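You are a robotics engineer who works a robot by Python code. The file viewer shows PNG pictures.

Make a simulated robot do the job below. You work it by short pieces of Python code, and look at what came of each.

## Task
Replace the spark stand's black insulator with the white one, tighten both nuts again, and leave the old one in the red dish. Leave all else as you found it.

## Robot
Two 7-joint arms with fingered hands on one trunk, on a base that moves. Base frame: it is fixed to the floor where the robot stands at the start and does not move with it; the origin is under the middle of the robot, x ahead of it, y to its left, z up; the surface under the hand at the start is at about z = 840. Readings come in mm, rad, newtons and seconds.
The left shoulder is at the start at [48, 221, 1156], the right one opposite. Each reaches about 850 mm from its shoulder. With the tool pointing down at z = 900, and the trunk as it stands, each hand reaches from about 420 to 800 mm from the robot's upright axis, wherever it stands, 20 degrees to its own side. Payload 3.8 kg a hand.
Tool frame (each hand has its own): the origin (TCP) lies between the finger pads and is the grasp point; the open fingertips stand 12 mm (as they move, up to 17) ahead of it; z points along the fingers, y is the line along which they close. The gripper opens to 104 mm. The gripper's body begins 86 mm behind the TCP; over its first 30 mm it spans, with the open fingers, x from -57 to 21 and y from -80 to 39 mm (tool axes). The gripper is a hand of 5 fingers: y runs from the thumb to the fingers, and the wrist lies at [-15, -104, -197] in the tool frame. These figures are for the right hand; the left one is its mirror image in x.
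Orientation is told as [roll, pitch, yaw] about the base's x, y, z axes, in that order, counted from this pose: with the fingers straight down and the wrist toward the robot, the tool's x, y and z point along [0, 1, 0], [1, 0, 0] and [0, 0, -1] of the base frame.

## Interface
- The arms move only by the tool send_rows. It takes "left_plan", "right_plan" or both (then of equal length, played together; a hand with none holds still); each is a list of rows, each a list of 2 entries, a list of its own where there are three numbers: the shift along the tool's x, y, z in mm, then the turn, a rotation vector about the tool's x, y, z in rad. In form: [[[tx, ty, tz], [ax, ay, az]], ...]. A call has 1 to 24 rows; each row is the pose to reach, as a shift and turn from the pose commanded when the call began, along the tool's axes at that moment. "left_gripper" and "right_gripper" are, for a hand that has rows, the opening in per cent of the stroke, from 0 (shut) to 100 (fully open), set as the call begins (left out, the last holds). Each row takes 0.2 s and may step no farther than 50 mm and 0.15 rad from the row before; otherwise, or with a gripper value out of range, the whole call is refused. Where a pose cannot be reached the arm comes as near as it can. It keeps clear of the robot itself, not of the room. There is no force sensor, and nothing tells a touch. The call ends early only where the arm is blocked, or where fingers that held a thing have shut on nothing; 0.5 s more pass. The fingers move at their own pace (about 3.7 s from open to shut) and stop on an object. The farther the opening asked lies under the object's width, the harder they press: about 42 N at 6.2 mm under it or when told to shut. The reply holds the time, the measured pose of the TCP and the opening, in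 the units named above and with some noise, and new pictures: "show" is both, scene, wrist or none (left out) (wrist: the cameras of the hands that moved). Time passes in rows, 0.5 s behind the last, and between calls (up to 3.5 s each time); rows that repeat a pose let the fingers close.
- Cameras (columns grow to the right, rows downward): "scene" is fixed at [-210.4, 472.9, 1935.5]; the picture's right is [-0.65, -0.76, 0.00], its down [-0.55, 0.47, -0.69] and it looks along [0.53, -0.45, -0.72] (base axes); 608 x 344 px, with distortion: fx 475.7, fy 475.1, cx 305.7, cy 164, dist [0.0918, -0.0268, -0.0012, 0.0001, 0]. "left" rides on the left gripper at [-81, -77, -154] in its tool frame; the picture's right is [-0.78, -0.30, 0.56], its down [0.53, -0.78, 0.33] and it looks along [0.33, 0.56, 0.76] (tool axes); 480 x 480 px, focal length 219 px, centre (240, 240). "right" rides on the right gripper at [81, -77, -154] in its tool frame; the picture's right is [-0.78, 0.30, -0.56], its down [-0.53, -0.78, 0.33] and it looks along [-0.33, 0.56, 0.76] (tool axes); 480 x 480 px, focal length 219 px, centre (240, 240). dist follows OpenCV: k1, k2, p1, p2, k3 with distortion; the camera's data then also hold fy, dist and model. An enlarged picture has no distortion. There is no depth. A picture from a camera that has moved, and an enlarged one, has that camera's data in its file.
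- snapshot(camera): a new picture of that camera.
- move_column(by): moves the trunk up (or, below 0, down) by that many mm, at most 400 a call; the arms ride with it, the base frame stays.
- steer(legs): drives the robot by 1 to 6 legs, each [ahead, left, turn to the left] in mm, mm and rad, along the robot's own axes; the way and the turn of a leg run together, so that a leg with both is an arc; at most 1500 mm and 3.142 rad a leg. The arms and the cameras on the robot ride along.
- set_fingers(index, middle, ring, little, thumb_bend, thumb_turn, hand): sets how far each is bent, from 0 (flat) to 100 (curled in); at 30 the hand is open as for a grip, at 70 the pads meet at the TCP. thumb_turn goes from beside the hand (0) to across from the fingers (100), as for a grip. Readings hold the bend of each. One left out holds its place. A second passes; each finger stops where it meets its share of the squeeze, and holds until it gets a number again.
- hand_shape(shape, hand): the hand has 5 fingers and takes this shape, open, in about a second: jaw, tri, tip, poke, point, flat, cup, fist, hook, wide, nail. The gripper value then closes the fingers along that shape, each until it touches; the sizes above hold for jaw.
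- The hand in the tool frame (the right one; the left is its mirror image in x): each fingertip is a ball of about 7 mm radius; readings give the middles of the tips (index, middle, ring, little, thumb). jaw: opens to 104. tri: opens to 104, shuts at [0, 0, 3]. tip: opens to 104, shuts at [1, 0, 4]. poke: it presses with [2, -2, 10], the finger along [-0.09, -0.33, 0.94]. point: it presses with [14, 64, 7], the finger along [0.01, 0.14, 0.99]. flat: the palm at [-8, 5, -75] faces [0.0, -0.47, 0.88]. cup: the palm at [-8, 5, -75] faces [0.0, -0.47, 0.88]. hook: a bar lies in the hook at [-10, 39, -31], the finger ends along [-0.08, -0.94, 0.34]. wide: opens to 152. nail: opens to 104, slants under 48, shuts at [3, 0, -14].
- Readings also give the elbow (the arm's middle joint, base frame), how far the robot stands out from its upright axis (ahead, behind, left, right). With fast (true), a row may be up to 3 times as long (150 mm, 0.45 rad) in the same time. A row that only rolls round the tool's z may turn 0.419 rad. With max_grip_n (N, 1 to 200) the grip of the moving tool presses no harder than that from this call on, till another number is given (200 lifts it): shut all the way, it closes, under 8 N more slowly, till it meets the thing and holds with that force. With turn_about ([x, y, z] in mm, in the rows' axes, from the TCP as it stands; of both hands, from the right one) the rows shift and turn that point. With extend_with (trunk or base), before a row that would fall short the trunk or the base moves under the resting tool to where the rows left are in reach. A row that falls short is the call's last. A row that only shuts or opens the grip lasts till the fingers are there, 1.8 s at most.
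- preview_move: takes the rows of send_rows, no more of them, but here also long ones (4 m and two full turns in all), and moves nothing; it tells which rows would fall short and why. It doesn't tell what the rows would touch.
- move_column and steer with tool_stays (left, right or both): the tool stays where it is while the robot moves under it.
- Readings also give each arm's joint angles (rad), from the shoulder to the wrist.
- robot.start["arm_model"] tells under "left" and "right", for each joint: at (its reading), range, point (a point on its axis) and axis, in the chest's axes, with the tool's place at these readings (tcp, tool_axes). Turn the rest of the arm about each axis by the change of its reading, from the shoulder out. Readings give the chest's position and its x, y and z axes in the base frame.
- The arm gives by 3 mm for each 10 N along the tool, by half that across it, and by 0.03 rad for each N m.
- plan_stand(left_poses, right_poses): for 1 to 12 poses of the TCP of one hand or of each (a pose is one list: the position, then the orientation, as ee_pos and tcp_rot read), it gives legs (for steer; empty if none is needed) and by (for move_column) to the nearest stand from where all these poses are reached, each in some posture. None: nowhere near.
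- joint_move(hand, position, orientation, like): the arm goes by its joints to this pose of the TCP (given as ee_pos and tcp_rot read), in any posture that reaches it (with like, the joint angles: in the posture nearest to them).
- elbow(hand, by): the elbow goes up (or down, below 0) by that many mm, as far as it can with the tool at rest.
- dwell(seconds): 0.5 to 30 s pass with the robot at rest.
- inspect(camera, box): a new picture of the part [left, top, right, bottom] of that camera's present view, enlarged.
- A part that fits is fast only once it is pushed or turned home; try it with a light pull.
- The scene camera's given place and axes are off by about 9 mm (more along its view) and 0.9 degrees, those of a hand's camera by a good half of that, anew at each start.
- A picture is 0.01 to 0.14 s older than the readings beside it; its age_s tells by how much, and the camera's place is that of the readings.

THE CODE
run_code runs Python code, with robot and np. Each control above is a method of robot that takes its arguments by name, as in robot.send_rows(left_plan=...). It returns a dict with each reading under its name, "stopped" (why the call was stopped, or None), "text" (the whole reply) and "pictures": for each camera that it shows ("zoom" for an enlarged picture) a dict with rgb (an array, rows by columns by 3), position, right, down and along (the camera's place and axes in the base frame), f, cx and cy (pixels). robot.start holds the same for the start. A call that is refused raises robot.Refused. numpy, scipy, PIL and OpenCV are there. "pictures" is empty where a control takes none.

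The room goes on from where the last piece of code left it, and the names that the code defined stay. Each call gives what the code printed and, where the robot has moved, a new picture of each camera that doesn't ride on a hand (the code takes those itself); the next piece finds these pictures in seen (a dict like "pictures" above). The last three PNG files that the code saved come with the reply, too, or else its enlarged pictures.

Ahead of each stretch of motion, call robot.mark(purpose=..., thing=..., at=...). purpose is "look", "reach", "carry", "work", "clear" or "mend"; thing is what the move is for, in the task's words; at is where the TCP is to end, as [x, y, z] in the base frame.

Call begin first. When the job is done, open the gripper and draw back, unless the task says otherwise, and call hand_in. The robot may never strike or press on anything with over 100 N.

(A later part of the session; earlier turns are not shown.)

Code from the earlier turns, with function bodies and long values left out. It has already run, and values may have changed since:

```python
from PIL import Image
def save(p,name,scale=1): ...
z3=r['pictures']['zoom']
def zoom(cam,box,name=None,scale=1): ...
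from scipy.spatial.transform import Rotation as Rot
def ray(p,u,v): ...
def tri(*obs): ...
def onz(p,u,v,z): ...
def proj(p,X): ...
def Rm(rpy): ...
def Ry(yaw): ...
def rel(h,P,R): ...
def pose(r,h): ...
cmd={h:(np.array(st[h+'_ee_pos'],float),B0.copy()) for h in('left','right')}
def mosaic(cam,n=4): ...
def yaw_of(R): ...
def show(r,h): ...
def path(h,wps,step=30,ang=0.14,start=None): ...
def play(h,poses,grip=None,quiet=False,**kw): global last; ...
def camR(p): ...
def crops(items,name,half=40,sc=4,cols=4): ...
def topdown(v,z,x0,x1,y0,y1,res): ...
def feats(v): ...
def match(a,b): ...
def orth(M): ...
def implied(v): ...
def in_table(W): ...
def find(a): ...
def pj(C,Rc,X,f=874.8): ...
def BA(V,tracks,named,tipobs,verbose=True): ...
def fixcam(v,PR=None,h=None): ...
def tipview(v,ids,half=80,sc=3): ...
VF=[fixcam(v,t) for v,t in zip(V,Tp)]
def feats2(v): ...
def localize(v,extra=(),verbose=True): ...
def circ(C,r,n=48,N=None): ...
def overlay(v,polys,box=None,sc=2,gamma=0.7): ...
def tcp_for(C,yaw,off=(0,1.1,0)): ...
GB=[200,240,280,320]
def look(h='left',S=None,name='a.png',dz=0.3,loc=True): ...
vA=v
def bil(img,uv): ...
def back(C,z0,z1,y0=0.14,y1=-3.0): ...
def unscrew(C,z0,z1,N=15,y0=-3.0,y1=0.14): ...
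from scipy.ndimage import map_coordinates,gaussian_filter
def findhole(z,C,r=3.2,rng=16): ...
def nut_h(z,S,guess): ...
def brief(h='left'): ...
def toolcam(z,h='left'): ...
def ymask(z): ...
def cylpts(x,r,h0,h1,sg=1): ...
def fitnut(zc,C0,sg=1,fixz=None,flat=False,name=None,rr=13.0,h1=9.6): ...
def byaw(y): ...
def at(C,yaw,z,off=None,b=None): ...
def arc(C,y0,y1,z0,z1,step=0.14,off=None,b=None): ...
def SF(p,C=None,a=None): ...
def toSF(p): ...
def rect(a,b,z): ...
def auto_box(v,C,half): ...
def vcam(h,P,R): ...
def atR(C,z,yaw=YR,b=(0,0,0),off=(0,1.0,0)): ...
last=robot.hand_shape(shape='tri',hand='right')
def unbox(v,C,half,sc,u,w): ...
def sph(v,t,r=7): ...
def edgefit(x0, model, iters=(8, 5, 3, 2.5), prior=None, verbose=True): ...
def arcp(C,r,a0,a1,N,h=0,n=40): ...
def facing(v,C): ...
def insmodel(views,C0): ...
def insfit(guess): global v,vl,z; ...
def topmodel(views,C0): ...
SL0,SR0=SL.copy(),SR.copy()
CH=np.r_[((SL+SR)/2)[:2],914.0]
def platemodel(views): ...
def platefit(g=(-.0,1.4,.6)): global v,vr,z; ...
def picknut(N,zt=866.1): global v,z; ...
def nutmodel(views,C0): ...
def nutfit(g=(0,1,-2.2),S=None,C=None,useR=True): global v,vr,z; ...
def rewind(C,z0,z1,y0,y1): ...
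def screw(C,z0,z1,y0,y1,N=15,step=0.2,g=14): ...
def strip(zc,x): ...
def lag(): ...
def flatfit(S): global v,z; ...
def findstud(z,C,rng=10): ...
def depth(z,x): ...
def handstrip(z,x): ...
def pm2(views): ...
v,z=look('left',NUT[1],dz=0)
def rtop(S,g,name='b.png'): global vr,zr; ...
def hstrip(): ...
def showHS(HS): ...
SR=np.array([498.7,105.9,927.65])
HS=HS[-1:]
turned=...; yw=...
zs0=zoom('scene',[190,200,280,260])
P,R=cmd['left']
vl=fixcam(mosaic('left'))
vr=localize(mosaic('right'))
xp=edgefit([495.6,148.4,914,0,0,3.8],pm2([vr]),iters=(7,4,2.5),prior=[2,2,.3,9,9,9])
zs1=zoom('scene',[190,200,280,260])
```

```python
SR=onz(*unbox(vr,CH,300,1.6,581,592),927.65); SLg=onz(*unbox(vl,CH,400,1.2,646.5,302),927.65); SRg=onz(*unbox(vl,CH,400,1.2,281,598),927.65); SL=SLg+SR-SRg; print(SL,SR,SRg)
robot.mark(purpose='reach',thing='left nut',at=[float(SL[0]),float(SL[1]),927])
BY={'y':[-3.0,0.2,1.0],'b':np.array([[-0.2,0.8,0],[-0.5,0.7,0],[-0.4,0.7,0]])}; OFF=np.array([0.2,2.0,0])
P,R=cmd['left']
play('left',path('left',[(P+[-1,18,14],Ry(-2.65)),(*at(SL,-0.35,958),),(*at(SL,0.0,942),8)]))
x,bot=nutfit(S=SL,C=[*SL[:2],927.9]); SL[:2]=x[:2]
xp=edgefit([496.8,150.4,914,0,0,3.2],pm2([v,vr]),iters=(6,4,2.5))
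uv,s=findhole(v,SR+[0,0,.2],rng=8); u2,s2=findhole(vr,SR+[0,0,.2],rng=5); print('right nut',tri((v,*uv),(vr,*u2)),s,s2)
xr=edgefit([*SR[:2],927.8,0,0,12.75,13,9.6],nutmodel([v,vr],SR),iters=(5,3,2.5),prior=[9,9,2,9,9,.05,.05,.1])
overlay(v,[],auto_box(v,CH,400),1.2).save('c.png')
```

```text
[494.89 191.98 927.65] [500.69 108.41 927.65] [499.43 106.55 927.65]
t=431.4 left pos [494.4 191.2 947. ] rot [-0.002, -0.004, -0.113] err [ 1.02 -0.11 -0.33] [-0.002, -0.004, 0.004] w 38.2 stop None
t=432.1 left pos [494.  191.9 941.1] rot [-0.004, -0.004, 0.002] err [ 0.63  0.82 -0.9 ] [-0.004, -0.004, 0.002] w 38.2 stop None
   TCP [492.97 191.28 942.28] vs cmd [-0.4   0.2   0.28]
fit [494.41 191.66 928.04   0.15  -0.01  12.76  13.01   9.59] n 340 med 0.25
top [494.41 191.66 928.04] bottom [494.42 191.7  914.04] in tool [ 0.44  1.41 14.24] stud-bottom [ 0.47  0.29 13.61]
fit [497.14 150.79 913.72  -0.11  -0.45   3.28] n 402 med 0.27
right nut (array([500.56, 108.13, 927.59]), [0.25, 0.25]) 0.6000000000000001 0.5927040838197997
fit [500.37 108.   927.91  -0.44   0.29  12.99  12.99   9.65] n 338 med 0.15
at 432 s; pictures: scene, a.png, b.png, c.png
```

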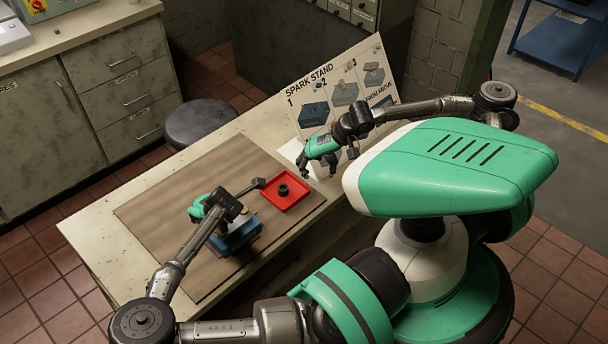

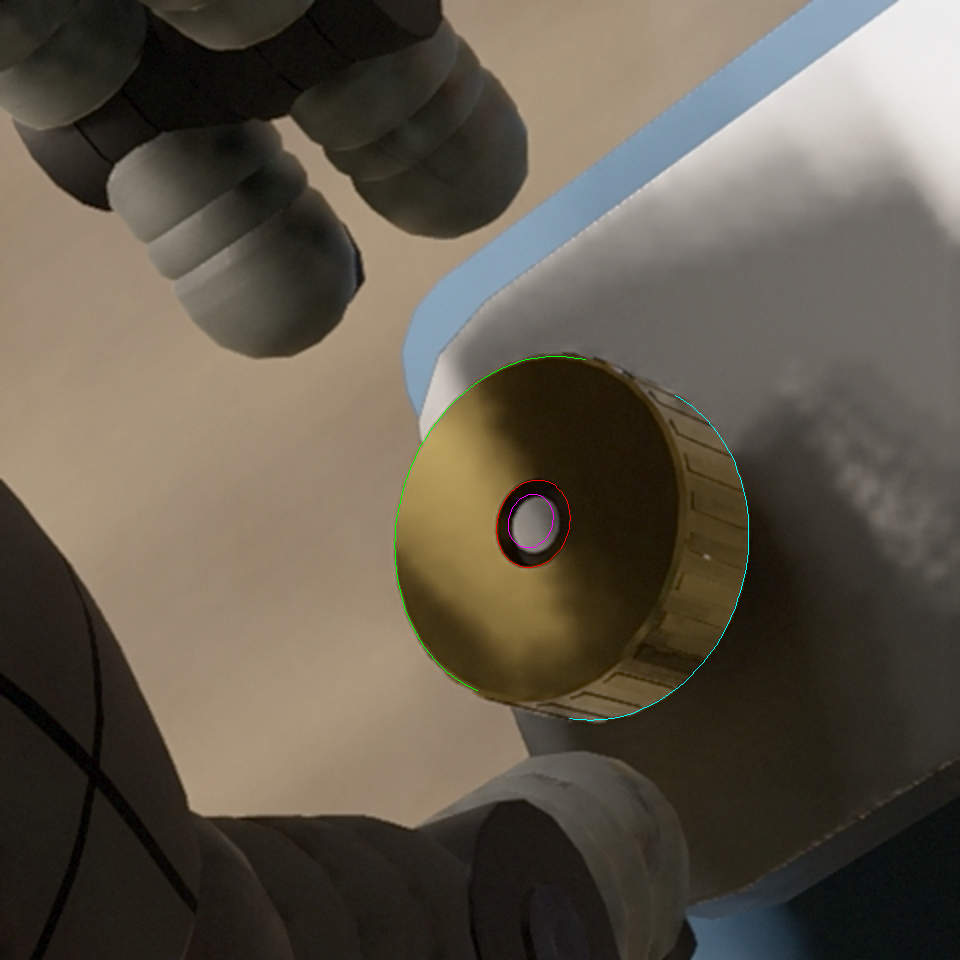

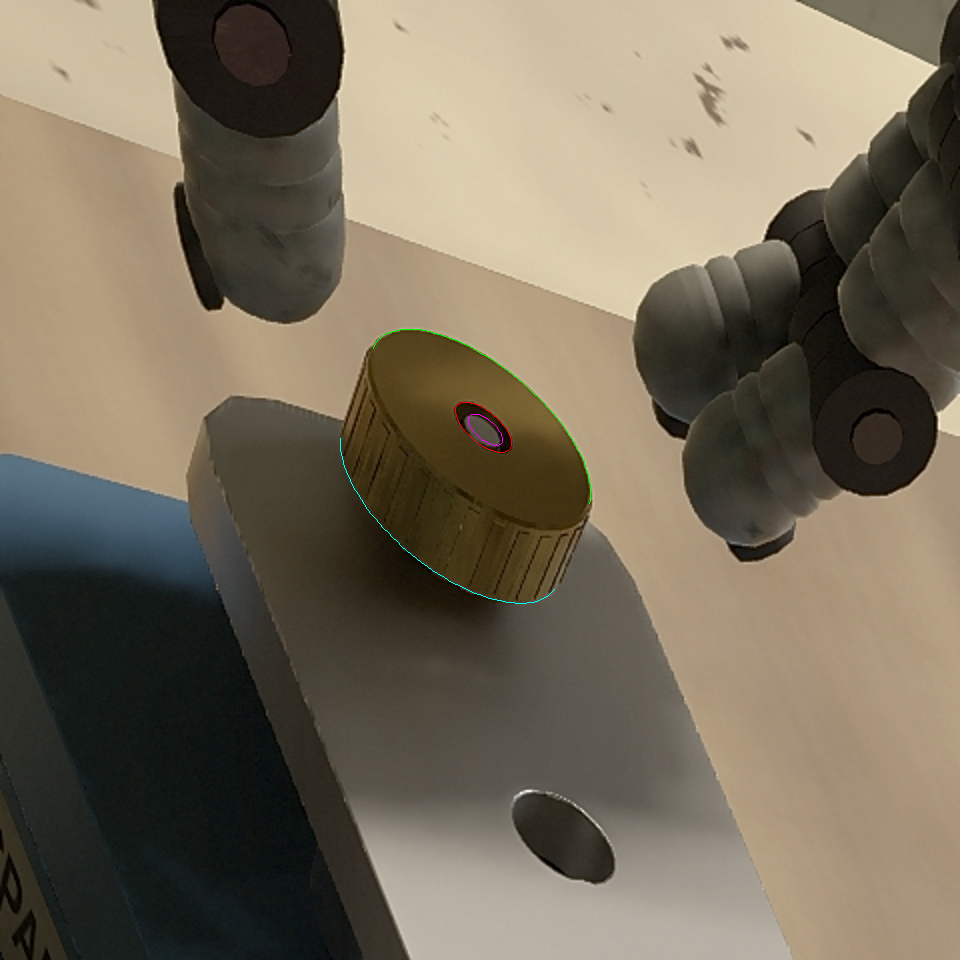

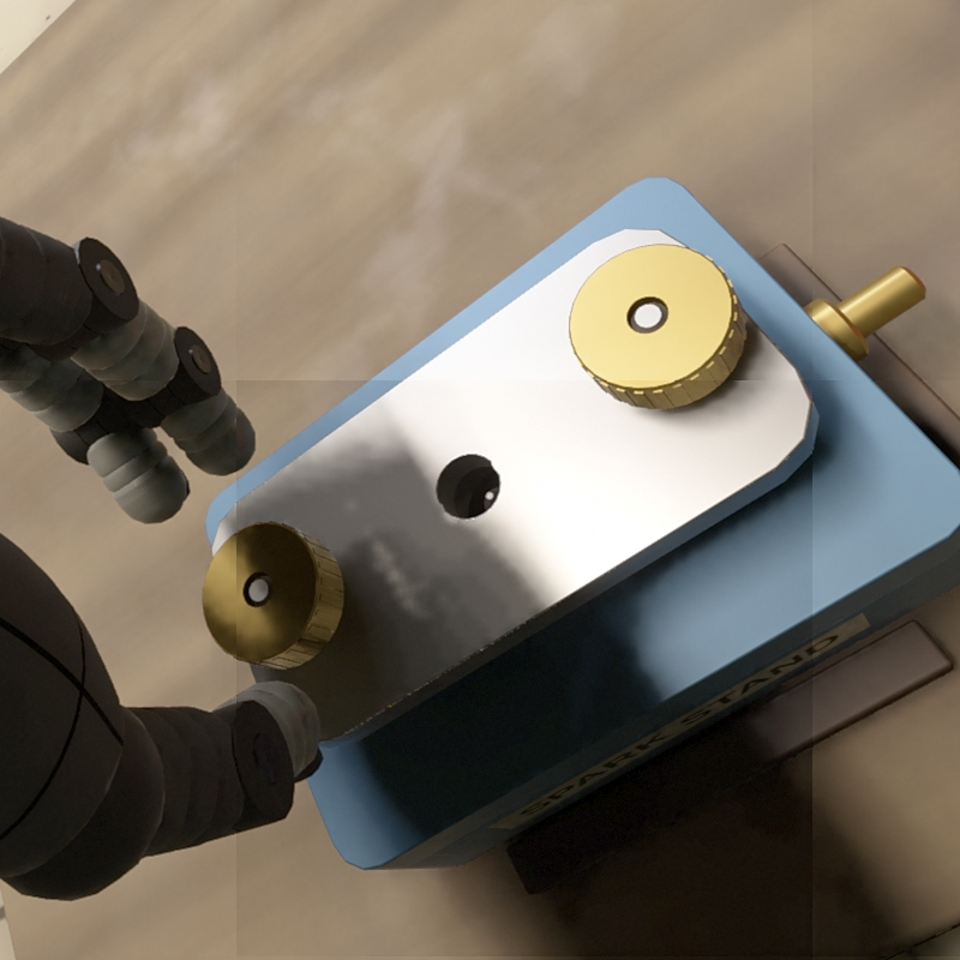

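```python
def sig(s):
    g=s[35:90].astype(float).mean((0,2)); g=gaussian_filter(g,2)-gaussian_filter(g,10); return g
def shift(s0,s1,lo=-15,hi=88):
    a,b=sig(s0),sig(s1); cs=[np.corrcoef(a[620:930],b[620+d:930+d])[0,1] for d in range(lo,hi)]; k=int(np.argmax(cs)); return (lo+k)/8,round(cs[k],2)
def tighten(S,zc,nmax,step=.16,lim=7):
    global yw,HS
    tot=0
    for k in range(nmax):
        play('left',arc(S,yw,yw-step,zc,zc,.085),quiet=True); yw-=step; HS.append(hstrip()); d,c=shift(HS[-2][0],HS[-1][0]); tot+=d
        print('yaw %.2f knurl lag %.1f deg (corr %.2f) total %.1f'%(yw,d,c,tot))
        if tot>lim or d>4.5 or last['left_grip_width']<15: break
play('left',path('left',[(*at(SL,0.0,926.6),5)]))
robot.mark(purpose='work',thing='left nut',at=[float(SL[0]),float(SL[1]),927])
play('left',[at(SL,0.0,926.6)]*4,grip=14,max_grip_n=30); yw=0.0; HS=[hstrip()]
tighten(SL,926.6,8); showHS(HS); zoom('scene',[190,200,280,260],'b.png',2);
```

```text
t=433.3 left pos [492.  191.5 926.1] rot [-0.004, -0.004, 0.0] err [-0.9   0.74 -0.5 ] [-0.004, -0.004, -0.0] w 38.2 stop None
t=435.3 left pos [491.9 191.5 924. ] rot [-0.004, -0.004, 0.0] err [-1.    0.74 -2.6 ] [-0.004, -0.004, -0.0] w 19.0 stop None
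   nut in tool [ 0.51  3.   -2.  ] tips [[-7.7, 16.3], [10.5, 15.6], [-0.4, -13.9]] yaw err -0.0
   nut in tool [-0.31  3.03 -2.  ] tips [[-7.9, 18.3], [10.8, 15.0], [-3.1, -14.2]] yaw err 7.0
yaw -0.16 knurl lag 8.2 deg (corr 0.96) total 8.2
at 436 s; pictures: scene, c.png, a.png, b.png
```

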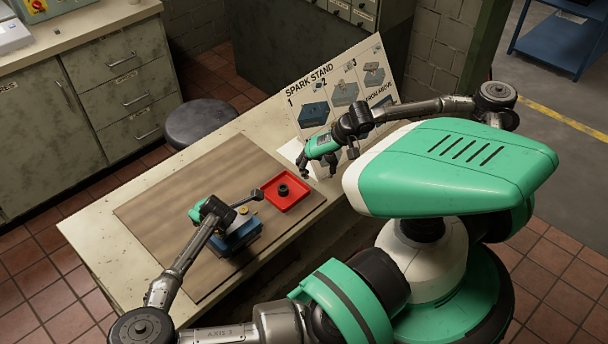

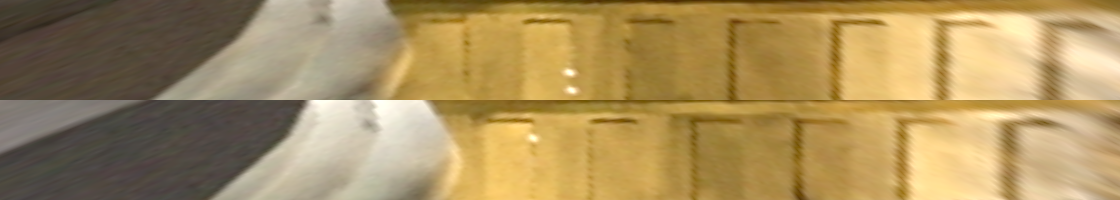

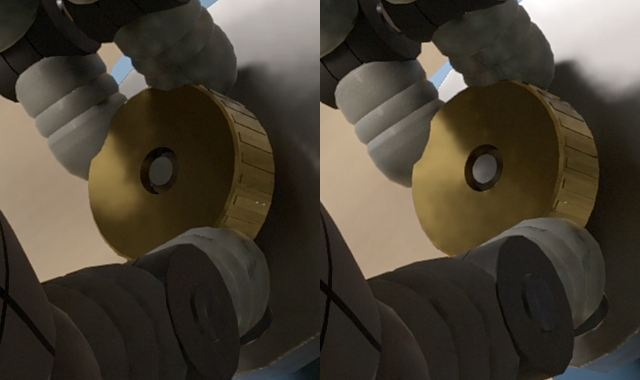

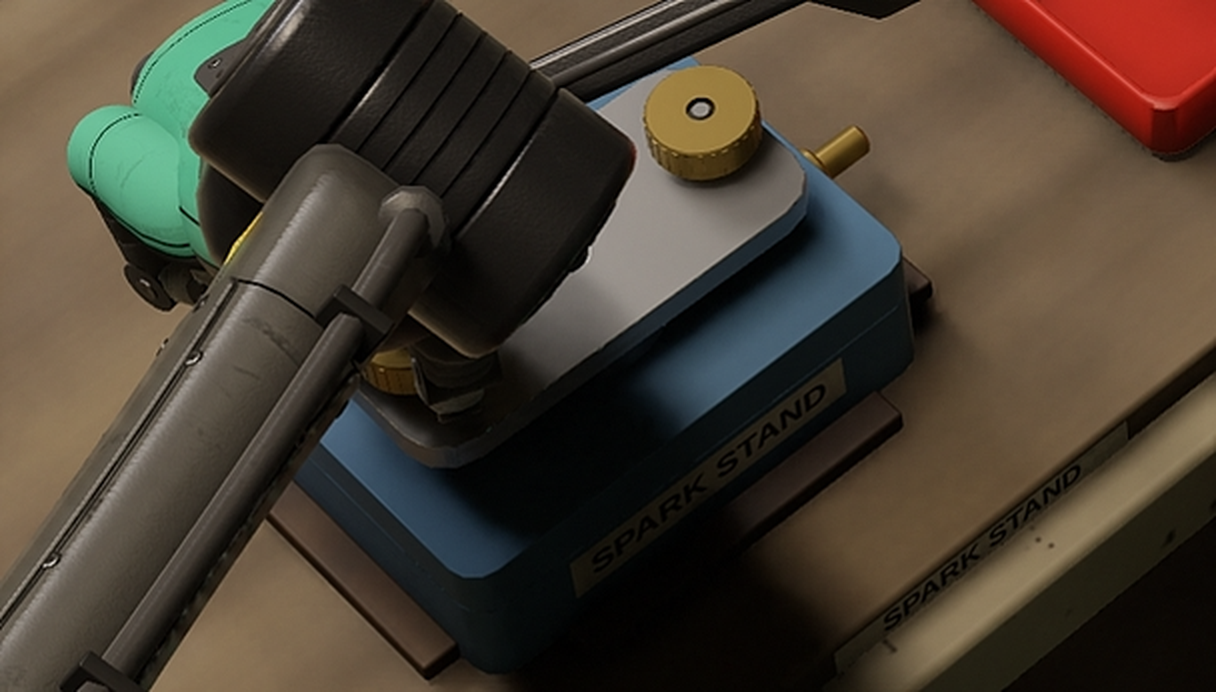

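```python
for k in range(2):
    tighten(SL,926.6,1,step=.12)
    if last['left_grip_width']<15.5: break
showHS(HS); zoom('scene',[190,200,280,260],'b.png',2); v,z=brief(); print(lag())
```

```text
nut in tool [-0.08  3.   -2.  ] tips [[-7.9, 18.3], [9.4, 15.0], [-2.9, -14.7]] yaw err 9.0
yaw -0.28 knurl lag 0.6 deg (corr 0.93) total 0.6
   nut in tool [-1.66 -0.74 -2.  ] tips [[-8.9, 12.5], [9.2, 9.5], [8.5, 5.5]] yaw err 1.0
yaw -0.40 knurl lag 5.5 deg (corr 0.40) total 5.5
   TCP [497.88 191.71 926.63] vs cmd [4.94 0.17 0.03]
0.770778580029428
at 438 s; pictures: scene, c.png, a.png, b.png
```

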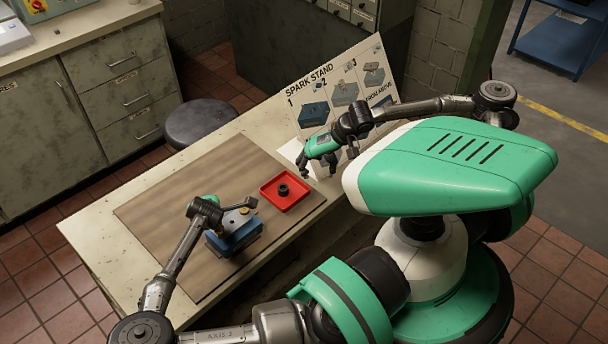

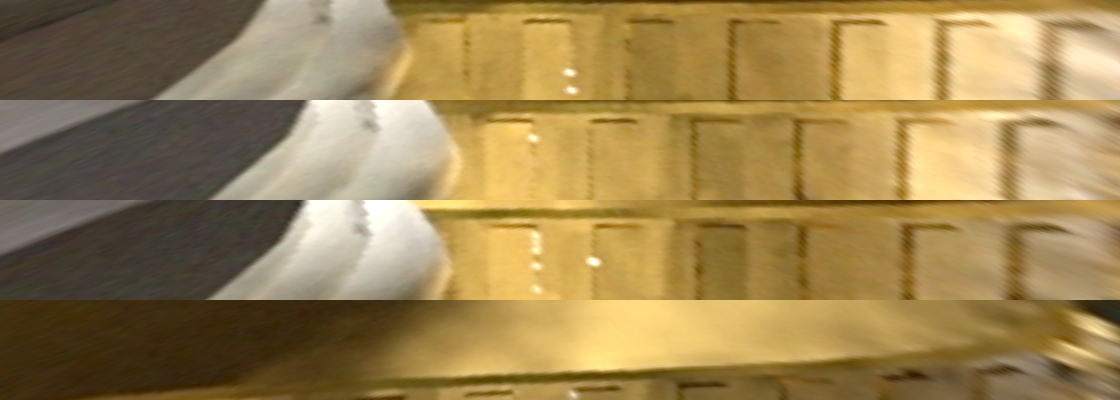

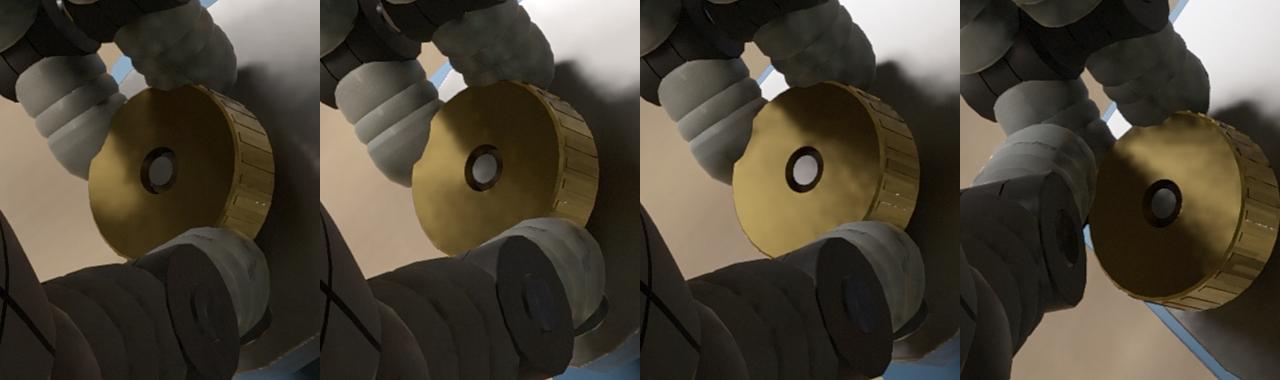

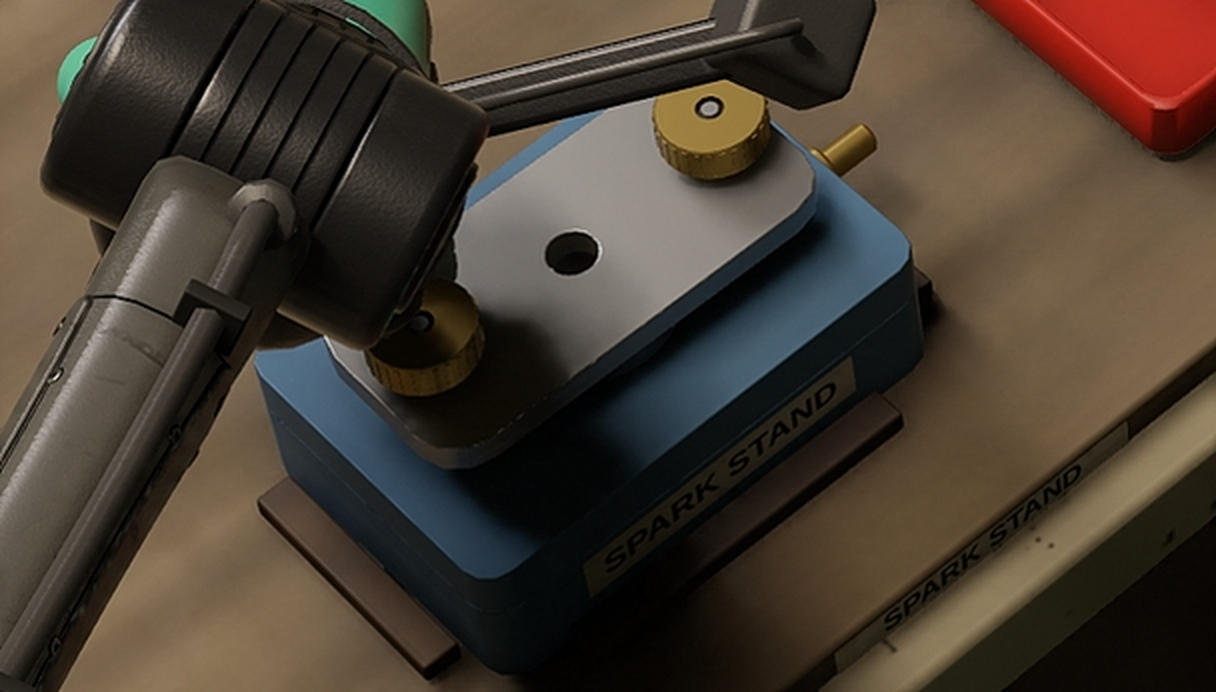

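```python
robot.mark(purpose='clear',thing='left nut',at=[480,340,1060])
P,R=cmd['left']
play('left',[(P+[.5,0,0],R)]*6,grip=42)
print(last['left_fingertips'])
play('left',path('left',[(P+[.5,0,24],R,8)]))
x,bot=nutfit(S=None,C=[492.5,190.3,927.9]); SL[:2]=x[:2]
SR=onz(vr,*findhole(vr,np.array([499,106.8,927.9]),rng=8)[0],927.9)
xp=edgefit([*((SL+SR)/2)[:2],914,0,0,3.8],pm2([v,vr]),iters=(7,4,2.5))
xr=edgefit([*SR[:2],927.8,0,0,12.75,13,9.6],nutmodel([v,vr],SR),iters=(5,3,2.5),prior=[9,9,2,9,9,.05,.05,.1])
def depth2(q,C):
    def m(x): return [(q,circ([x[0],x[1],C[2]],x[3],60)),(q,circ([x[0],x[1],C[2]-x[2]],x[4],60))]
    return edgefit([C[0],C[1],.3,3.25,2.05],m,iters=(2.4,2,1.6),verbose=False)
print('start: L',depth2(VF[0],SL0+[0,0,.3])[2:],depth2(VF[3],SL0+[0,0,.3])[2:],' R',depth2(vA,SR0+[0,0,.3])[2:],depth2(VF[4],SR0+[0,0,.3])[2:])
print('now:   L',depth2(z,x[:3])[2:],depth2(v,x[:3])[2:],' R',depth2(v,xr[:3])[2:])
overlay(v,[],auto_box(v,CH,400),1.2).save('a.png'); overlay(vr,[],auto_box(vr,CH,300),1.6).save('b.png')
crops([(q,*proj(q,S)) for q,S in((VF[0],SL0),(VF[3],SL0),(vA,SR0),(VF[4],SR0),(v,x[:3]),(vr,x[:3]),(v,xr[:3]),(vr,xr[:3]))],'c.png',half=25,sc=7)
```

```text
t=440.1 left pos [491.8 193.  924.8] rot [0.003, -0.002, -0.399] err [-1.64  1.46 -1.8 ] [0.002, -0.003, 0.001] w 45.0 stop None
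[[-9.2, 29.6, 4.0], [7.3, 29.5, 3.9], [25.0, -7.3, -56.0], [36.3, -8.9, -61.7], [0.1, -30.3, 2.9]]
t=441.2 left pos [492.2 191.  950.7] rot [0.003, -0.002, -0.399] err [-1.24 -0.54  0.1 ] [0.002, -0.003, 0.001] w 45.0 stop None
   TCP [492.02 191.18 950.85] vs cmd [-1.42 -0.36  0.25]
fit [492.52 189.78 928.05  -0.02   0.3   12.86  13.     9.61] n 341 med 0.17
top [492.52 189.78 928.05] bottom [492.45 189.78 914.05] in tool [-1.13  0.97 22.79] stud-bottom None
fit [495.64 148.88 913.8   -0.12  -0.41   3.87] n 394 med 0.26
fit [499.33 106.21 927.97   0.04   0.41  12.91  12.94   9.67] n 342 med 0.23
start: L [0.27 3.21 2.14] [0.38 3.26 2.09]  R [0.38 3.24 2.1 ] [0.53 3.27 2.07]
now:   L [0.39 3.25 2.1 ] [0.34 3.21 2.16]  R [0.3  3.23 2.12]
at 441 s; pictures: scene, a.png, b.png, c.png
```

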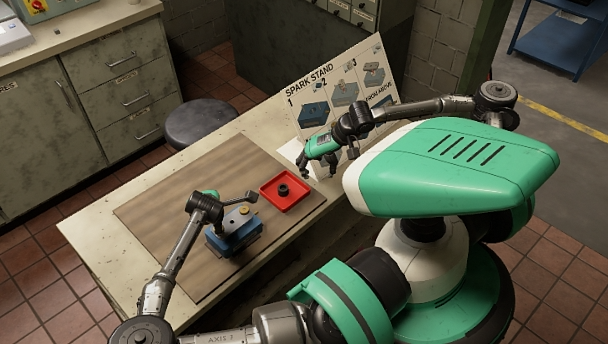

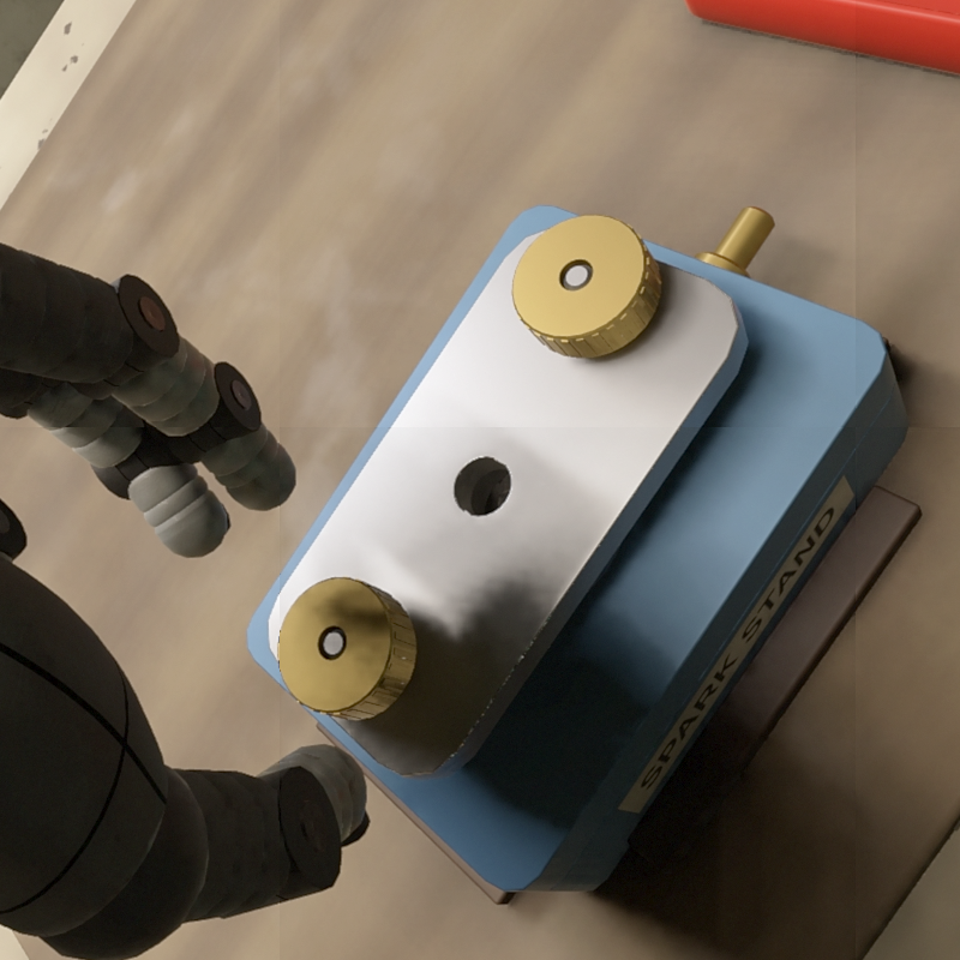

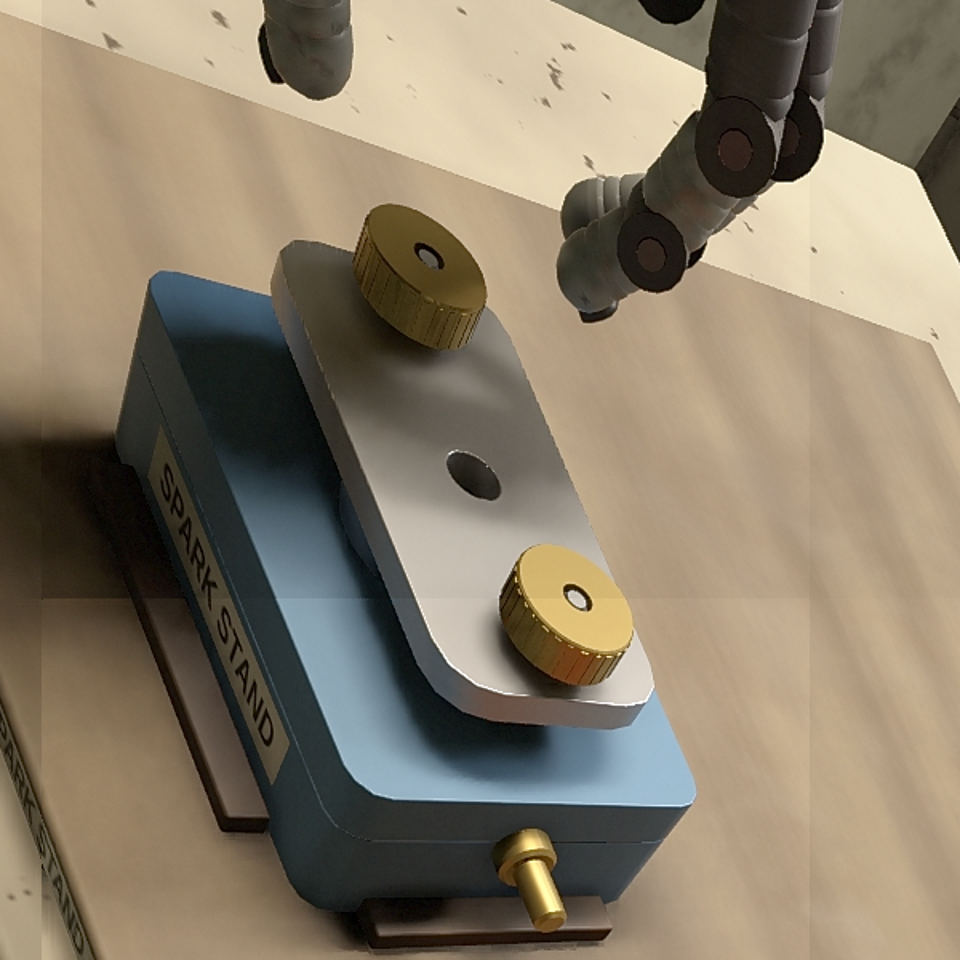

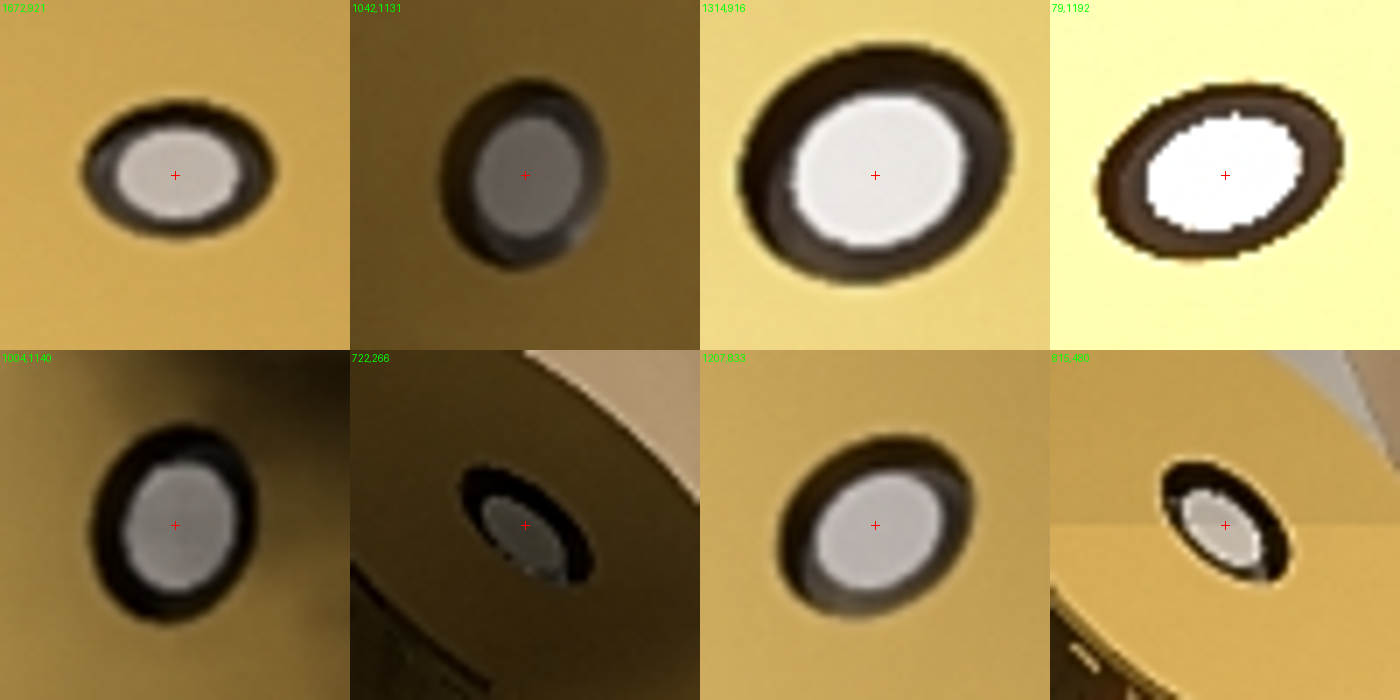

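```python
SS=[]
for q in [h[1] for h in HS[:3]]:
    zc=toolcam(q); uv,s=findhole(zc,np.array([0,2.5,-2.]),rng=20); qf=fixcam(q,None,'left'); Pt,Rt=qf['T']; C=Pt+Rt@onz(zc,*uv,-2.0); SS.append(strip(qf,np.r_[C,0,0]))
SS.append(strip(z,np.r_[x[:3],0,0]))
Image.fromarray(np.vstack(SS)[:,520:1220]).resize((1400,480)).save('c.png')
```

```text
at 441 s; pictures: c.png
```

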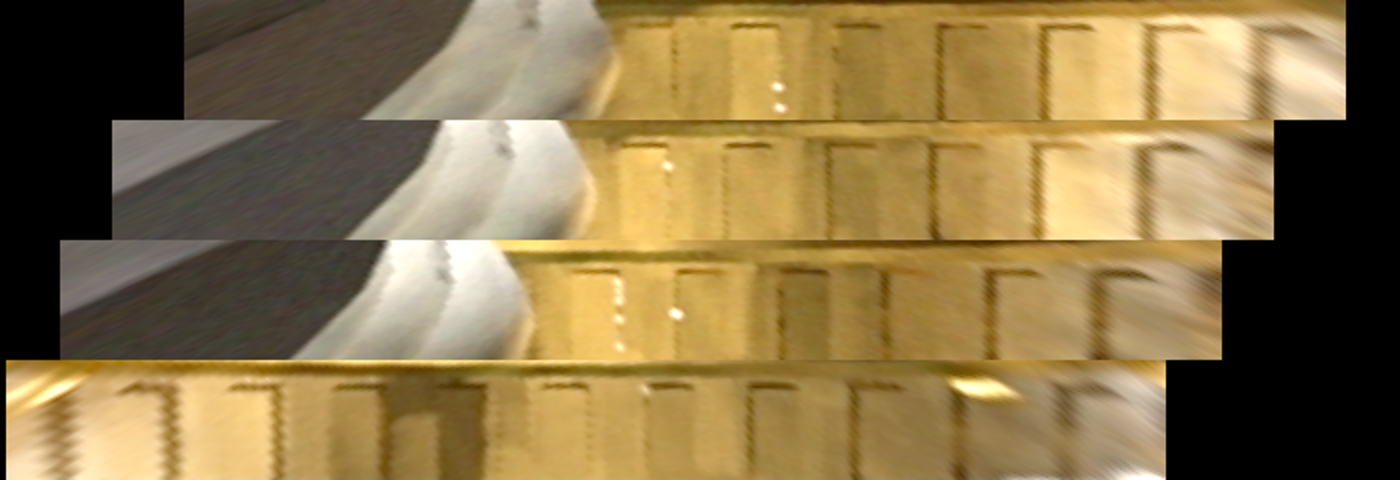

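```python
robot.mark(purpose='clear',thing='spark stand',at=[478,340,1070])
pl=path('left',[([490,215,985],Ry(-0.33),22),([480,325,1062],Ry(-0.03),34),([478,340,1070],Ry(0),18)])
P,R=cmd['right']; n=len(pl); pr=[(P+np.array([-10,0,60.])*(i+1)/n,R) for i in range(n)]
last=robot.send_rows(left_plan=[rel('left',*q) for q in pl],right_plan=[rel('right',*q) for q in pr],left_gripper=100,right_gripper=100)
cmd['left']=pl[-1];cmd['right']=pr[-1]; show(last,'left');show(last,'right')
zf=zoom('scene',[150,130,330,290]); Image.fromarray(np.vstack([z3['rgb'],zf['rgb']])).resize((1064,1211)).save('a.png')
zoom('scene',[190,160,330,260],'b.png',2)
vr=localize(mosaic('right')); save(vr,'c.png',.5)
```

```text
t=443.1 left pos [ 476.1  339.7 1070.2] rot [-0.001, -0.001, 0.0] err [-1.9 -0.3  0.2] [-0.001, -0.001, -0.0] w 102.9 stop None
t=443.1 right pos [ 433.4 -106.2 1019.7] rot [0.001, 0.0, 0.802] err [-1.6 -1.2 -0.3] [0.001, 0.001, 0.002] w 96.5 stop None
loc n 218 med 0.12 TCP [ 434.08 -104.66 1019.63] sd [0.06 0.13 0.09] vs cmd [-0.92  0.34 -0.37] vs read [ 0.57  0.82 -0.32] rot vs cmd mrad [-2.5  -0.6   0.85]
at 446 s; pictures: scene, a.png, b.png, c.png
```

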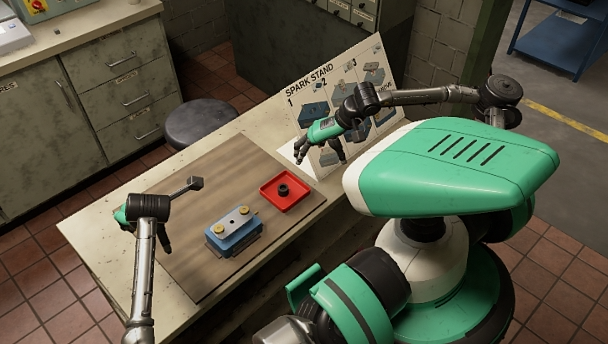

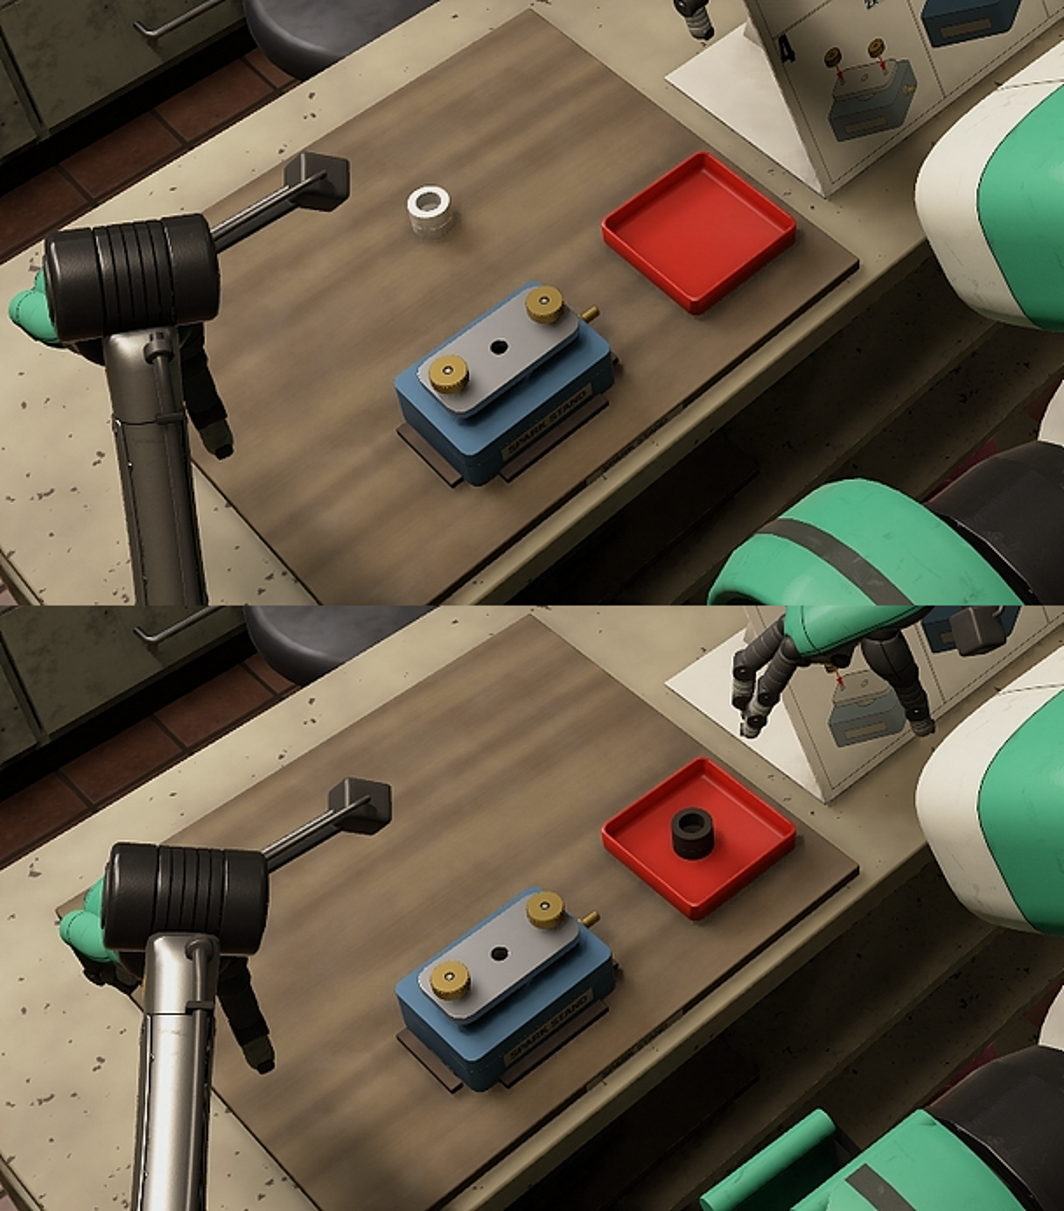

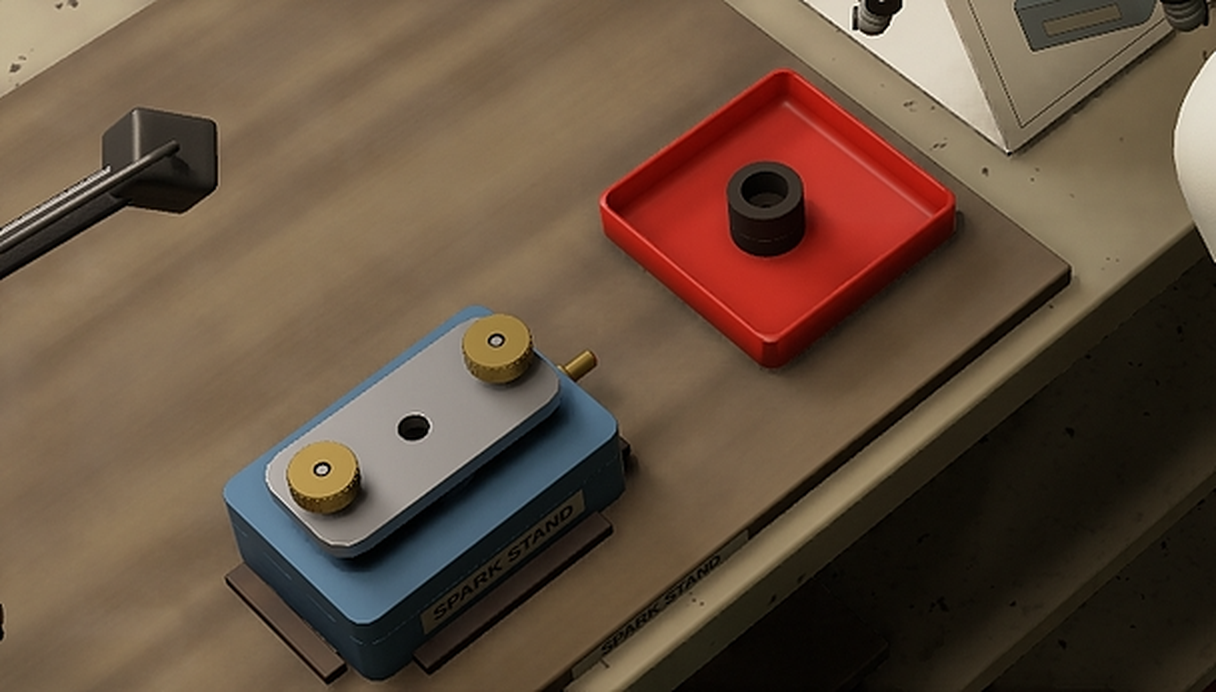

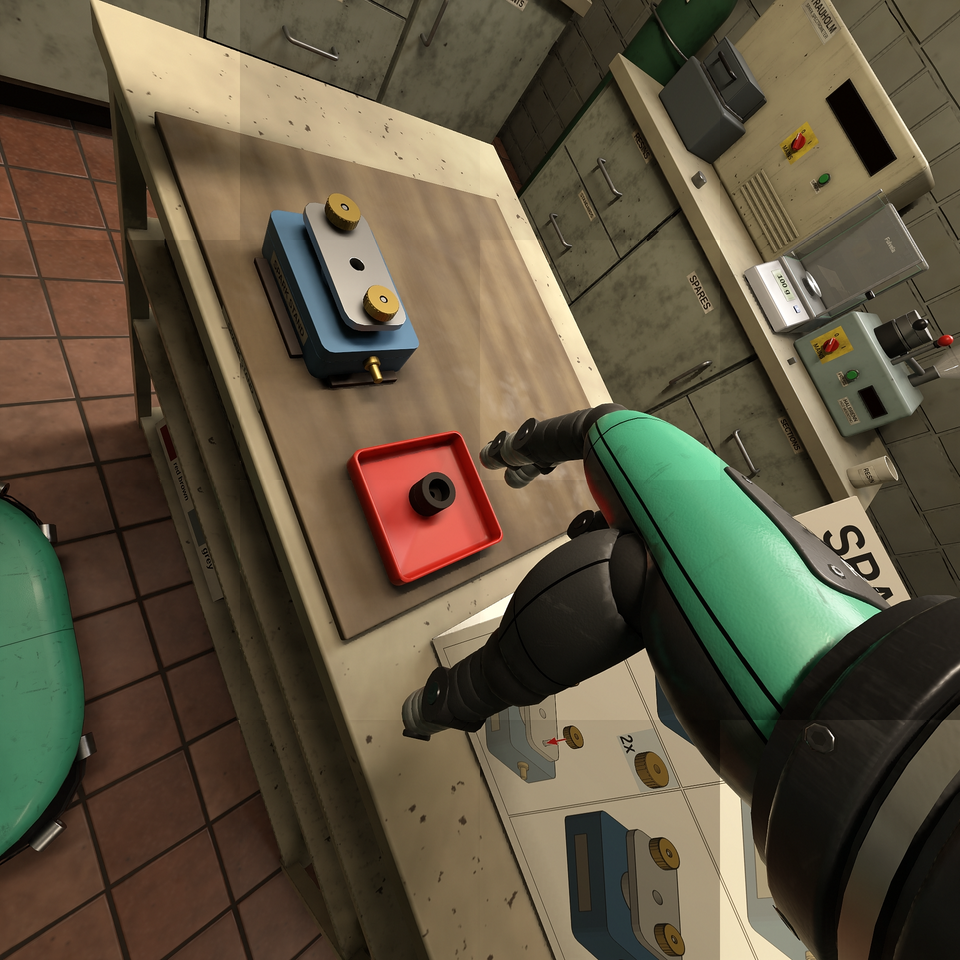

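Request:
hand_in()

```text
Handed in.
```

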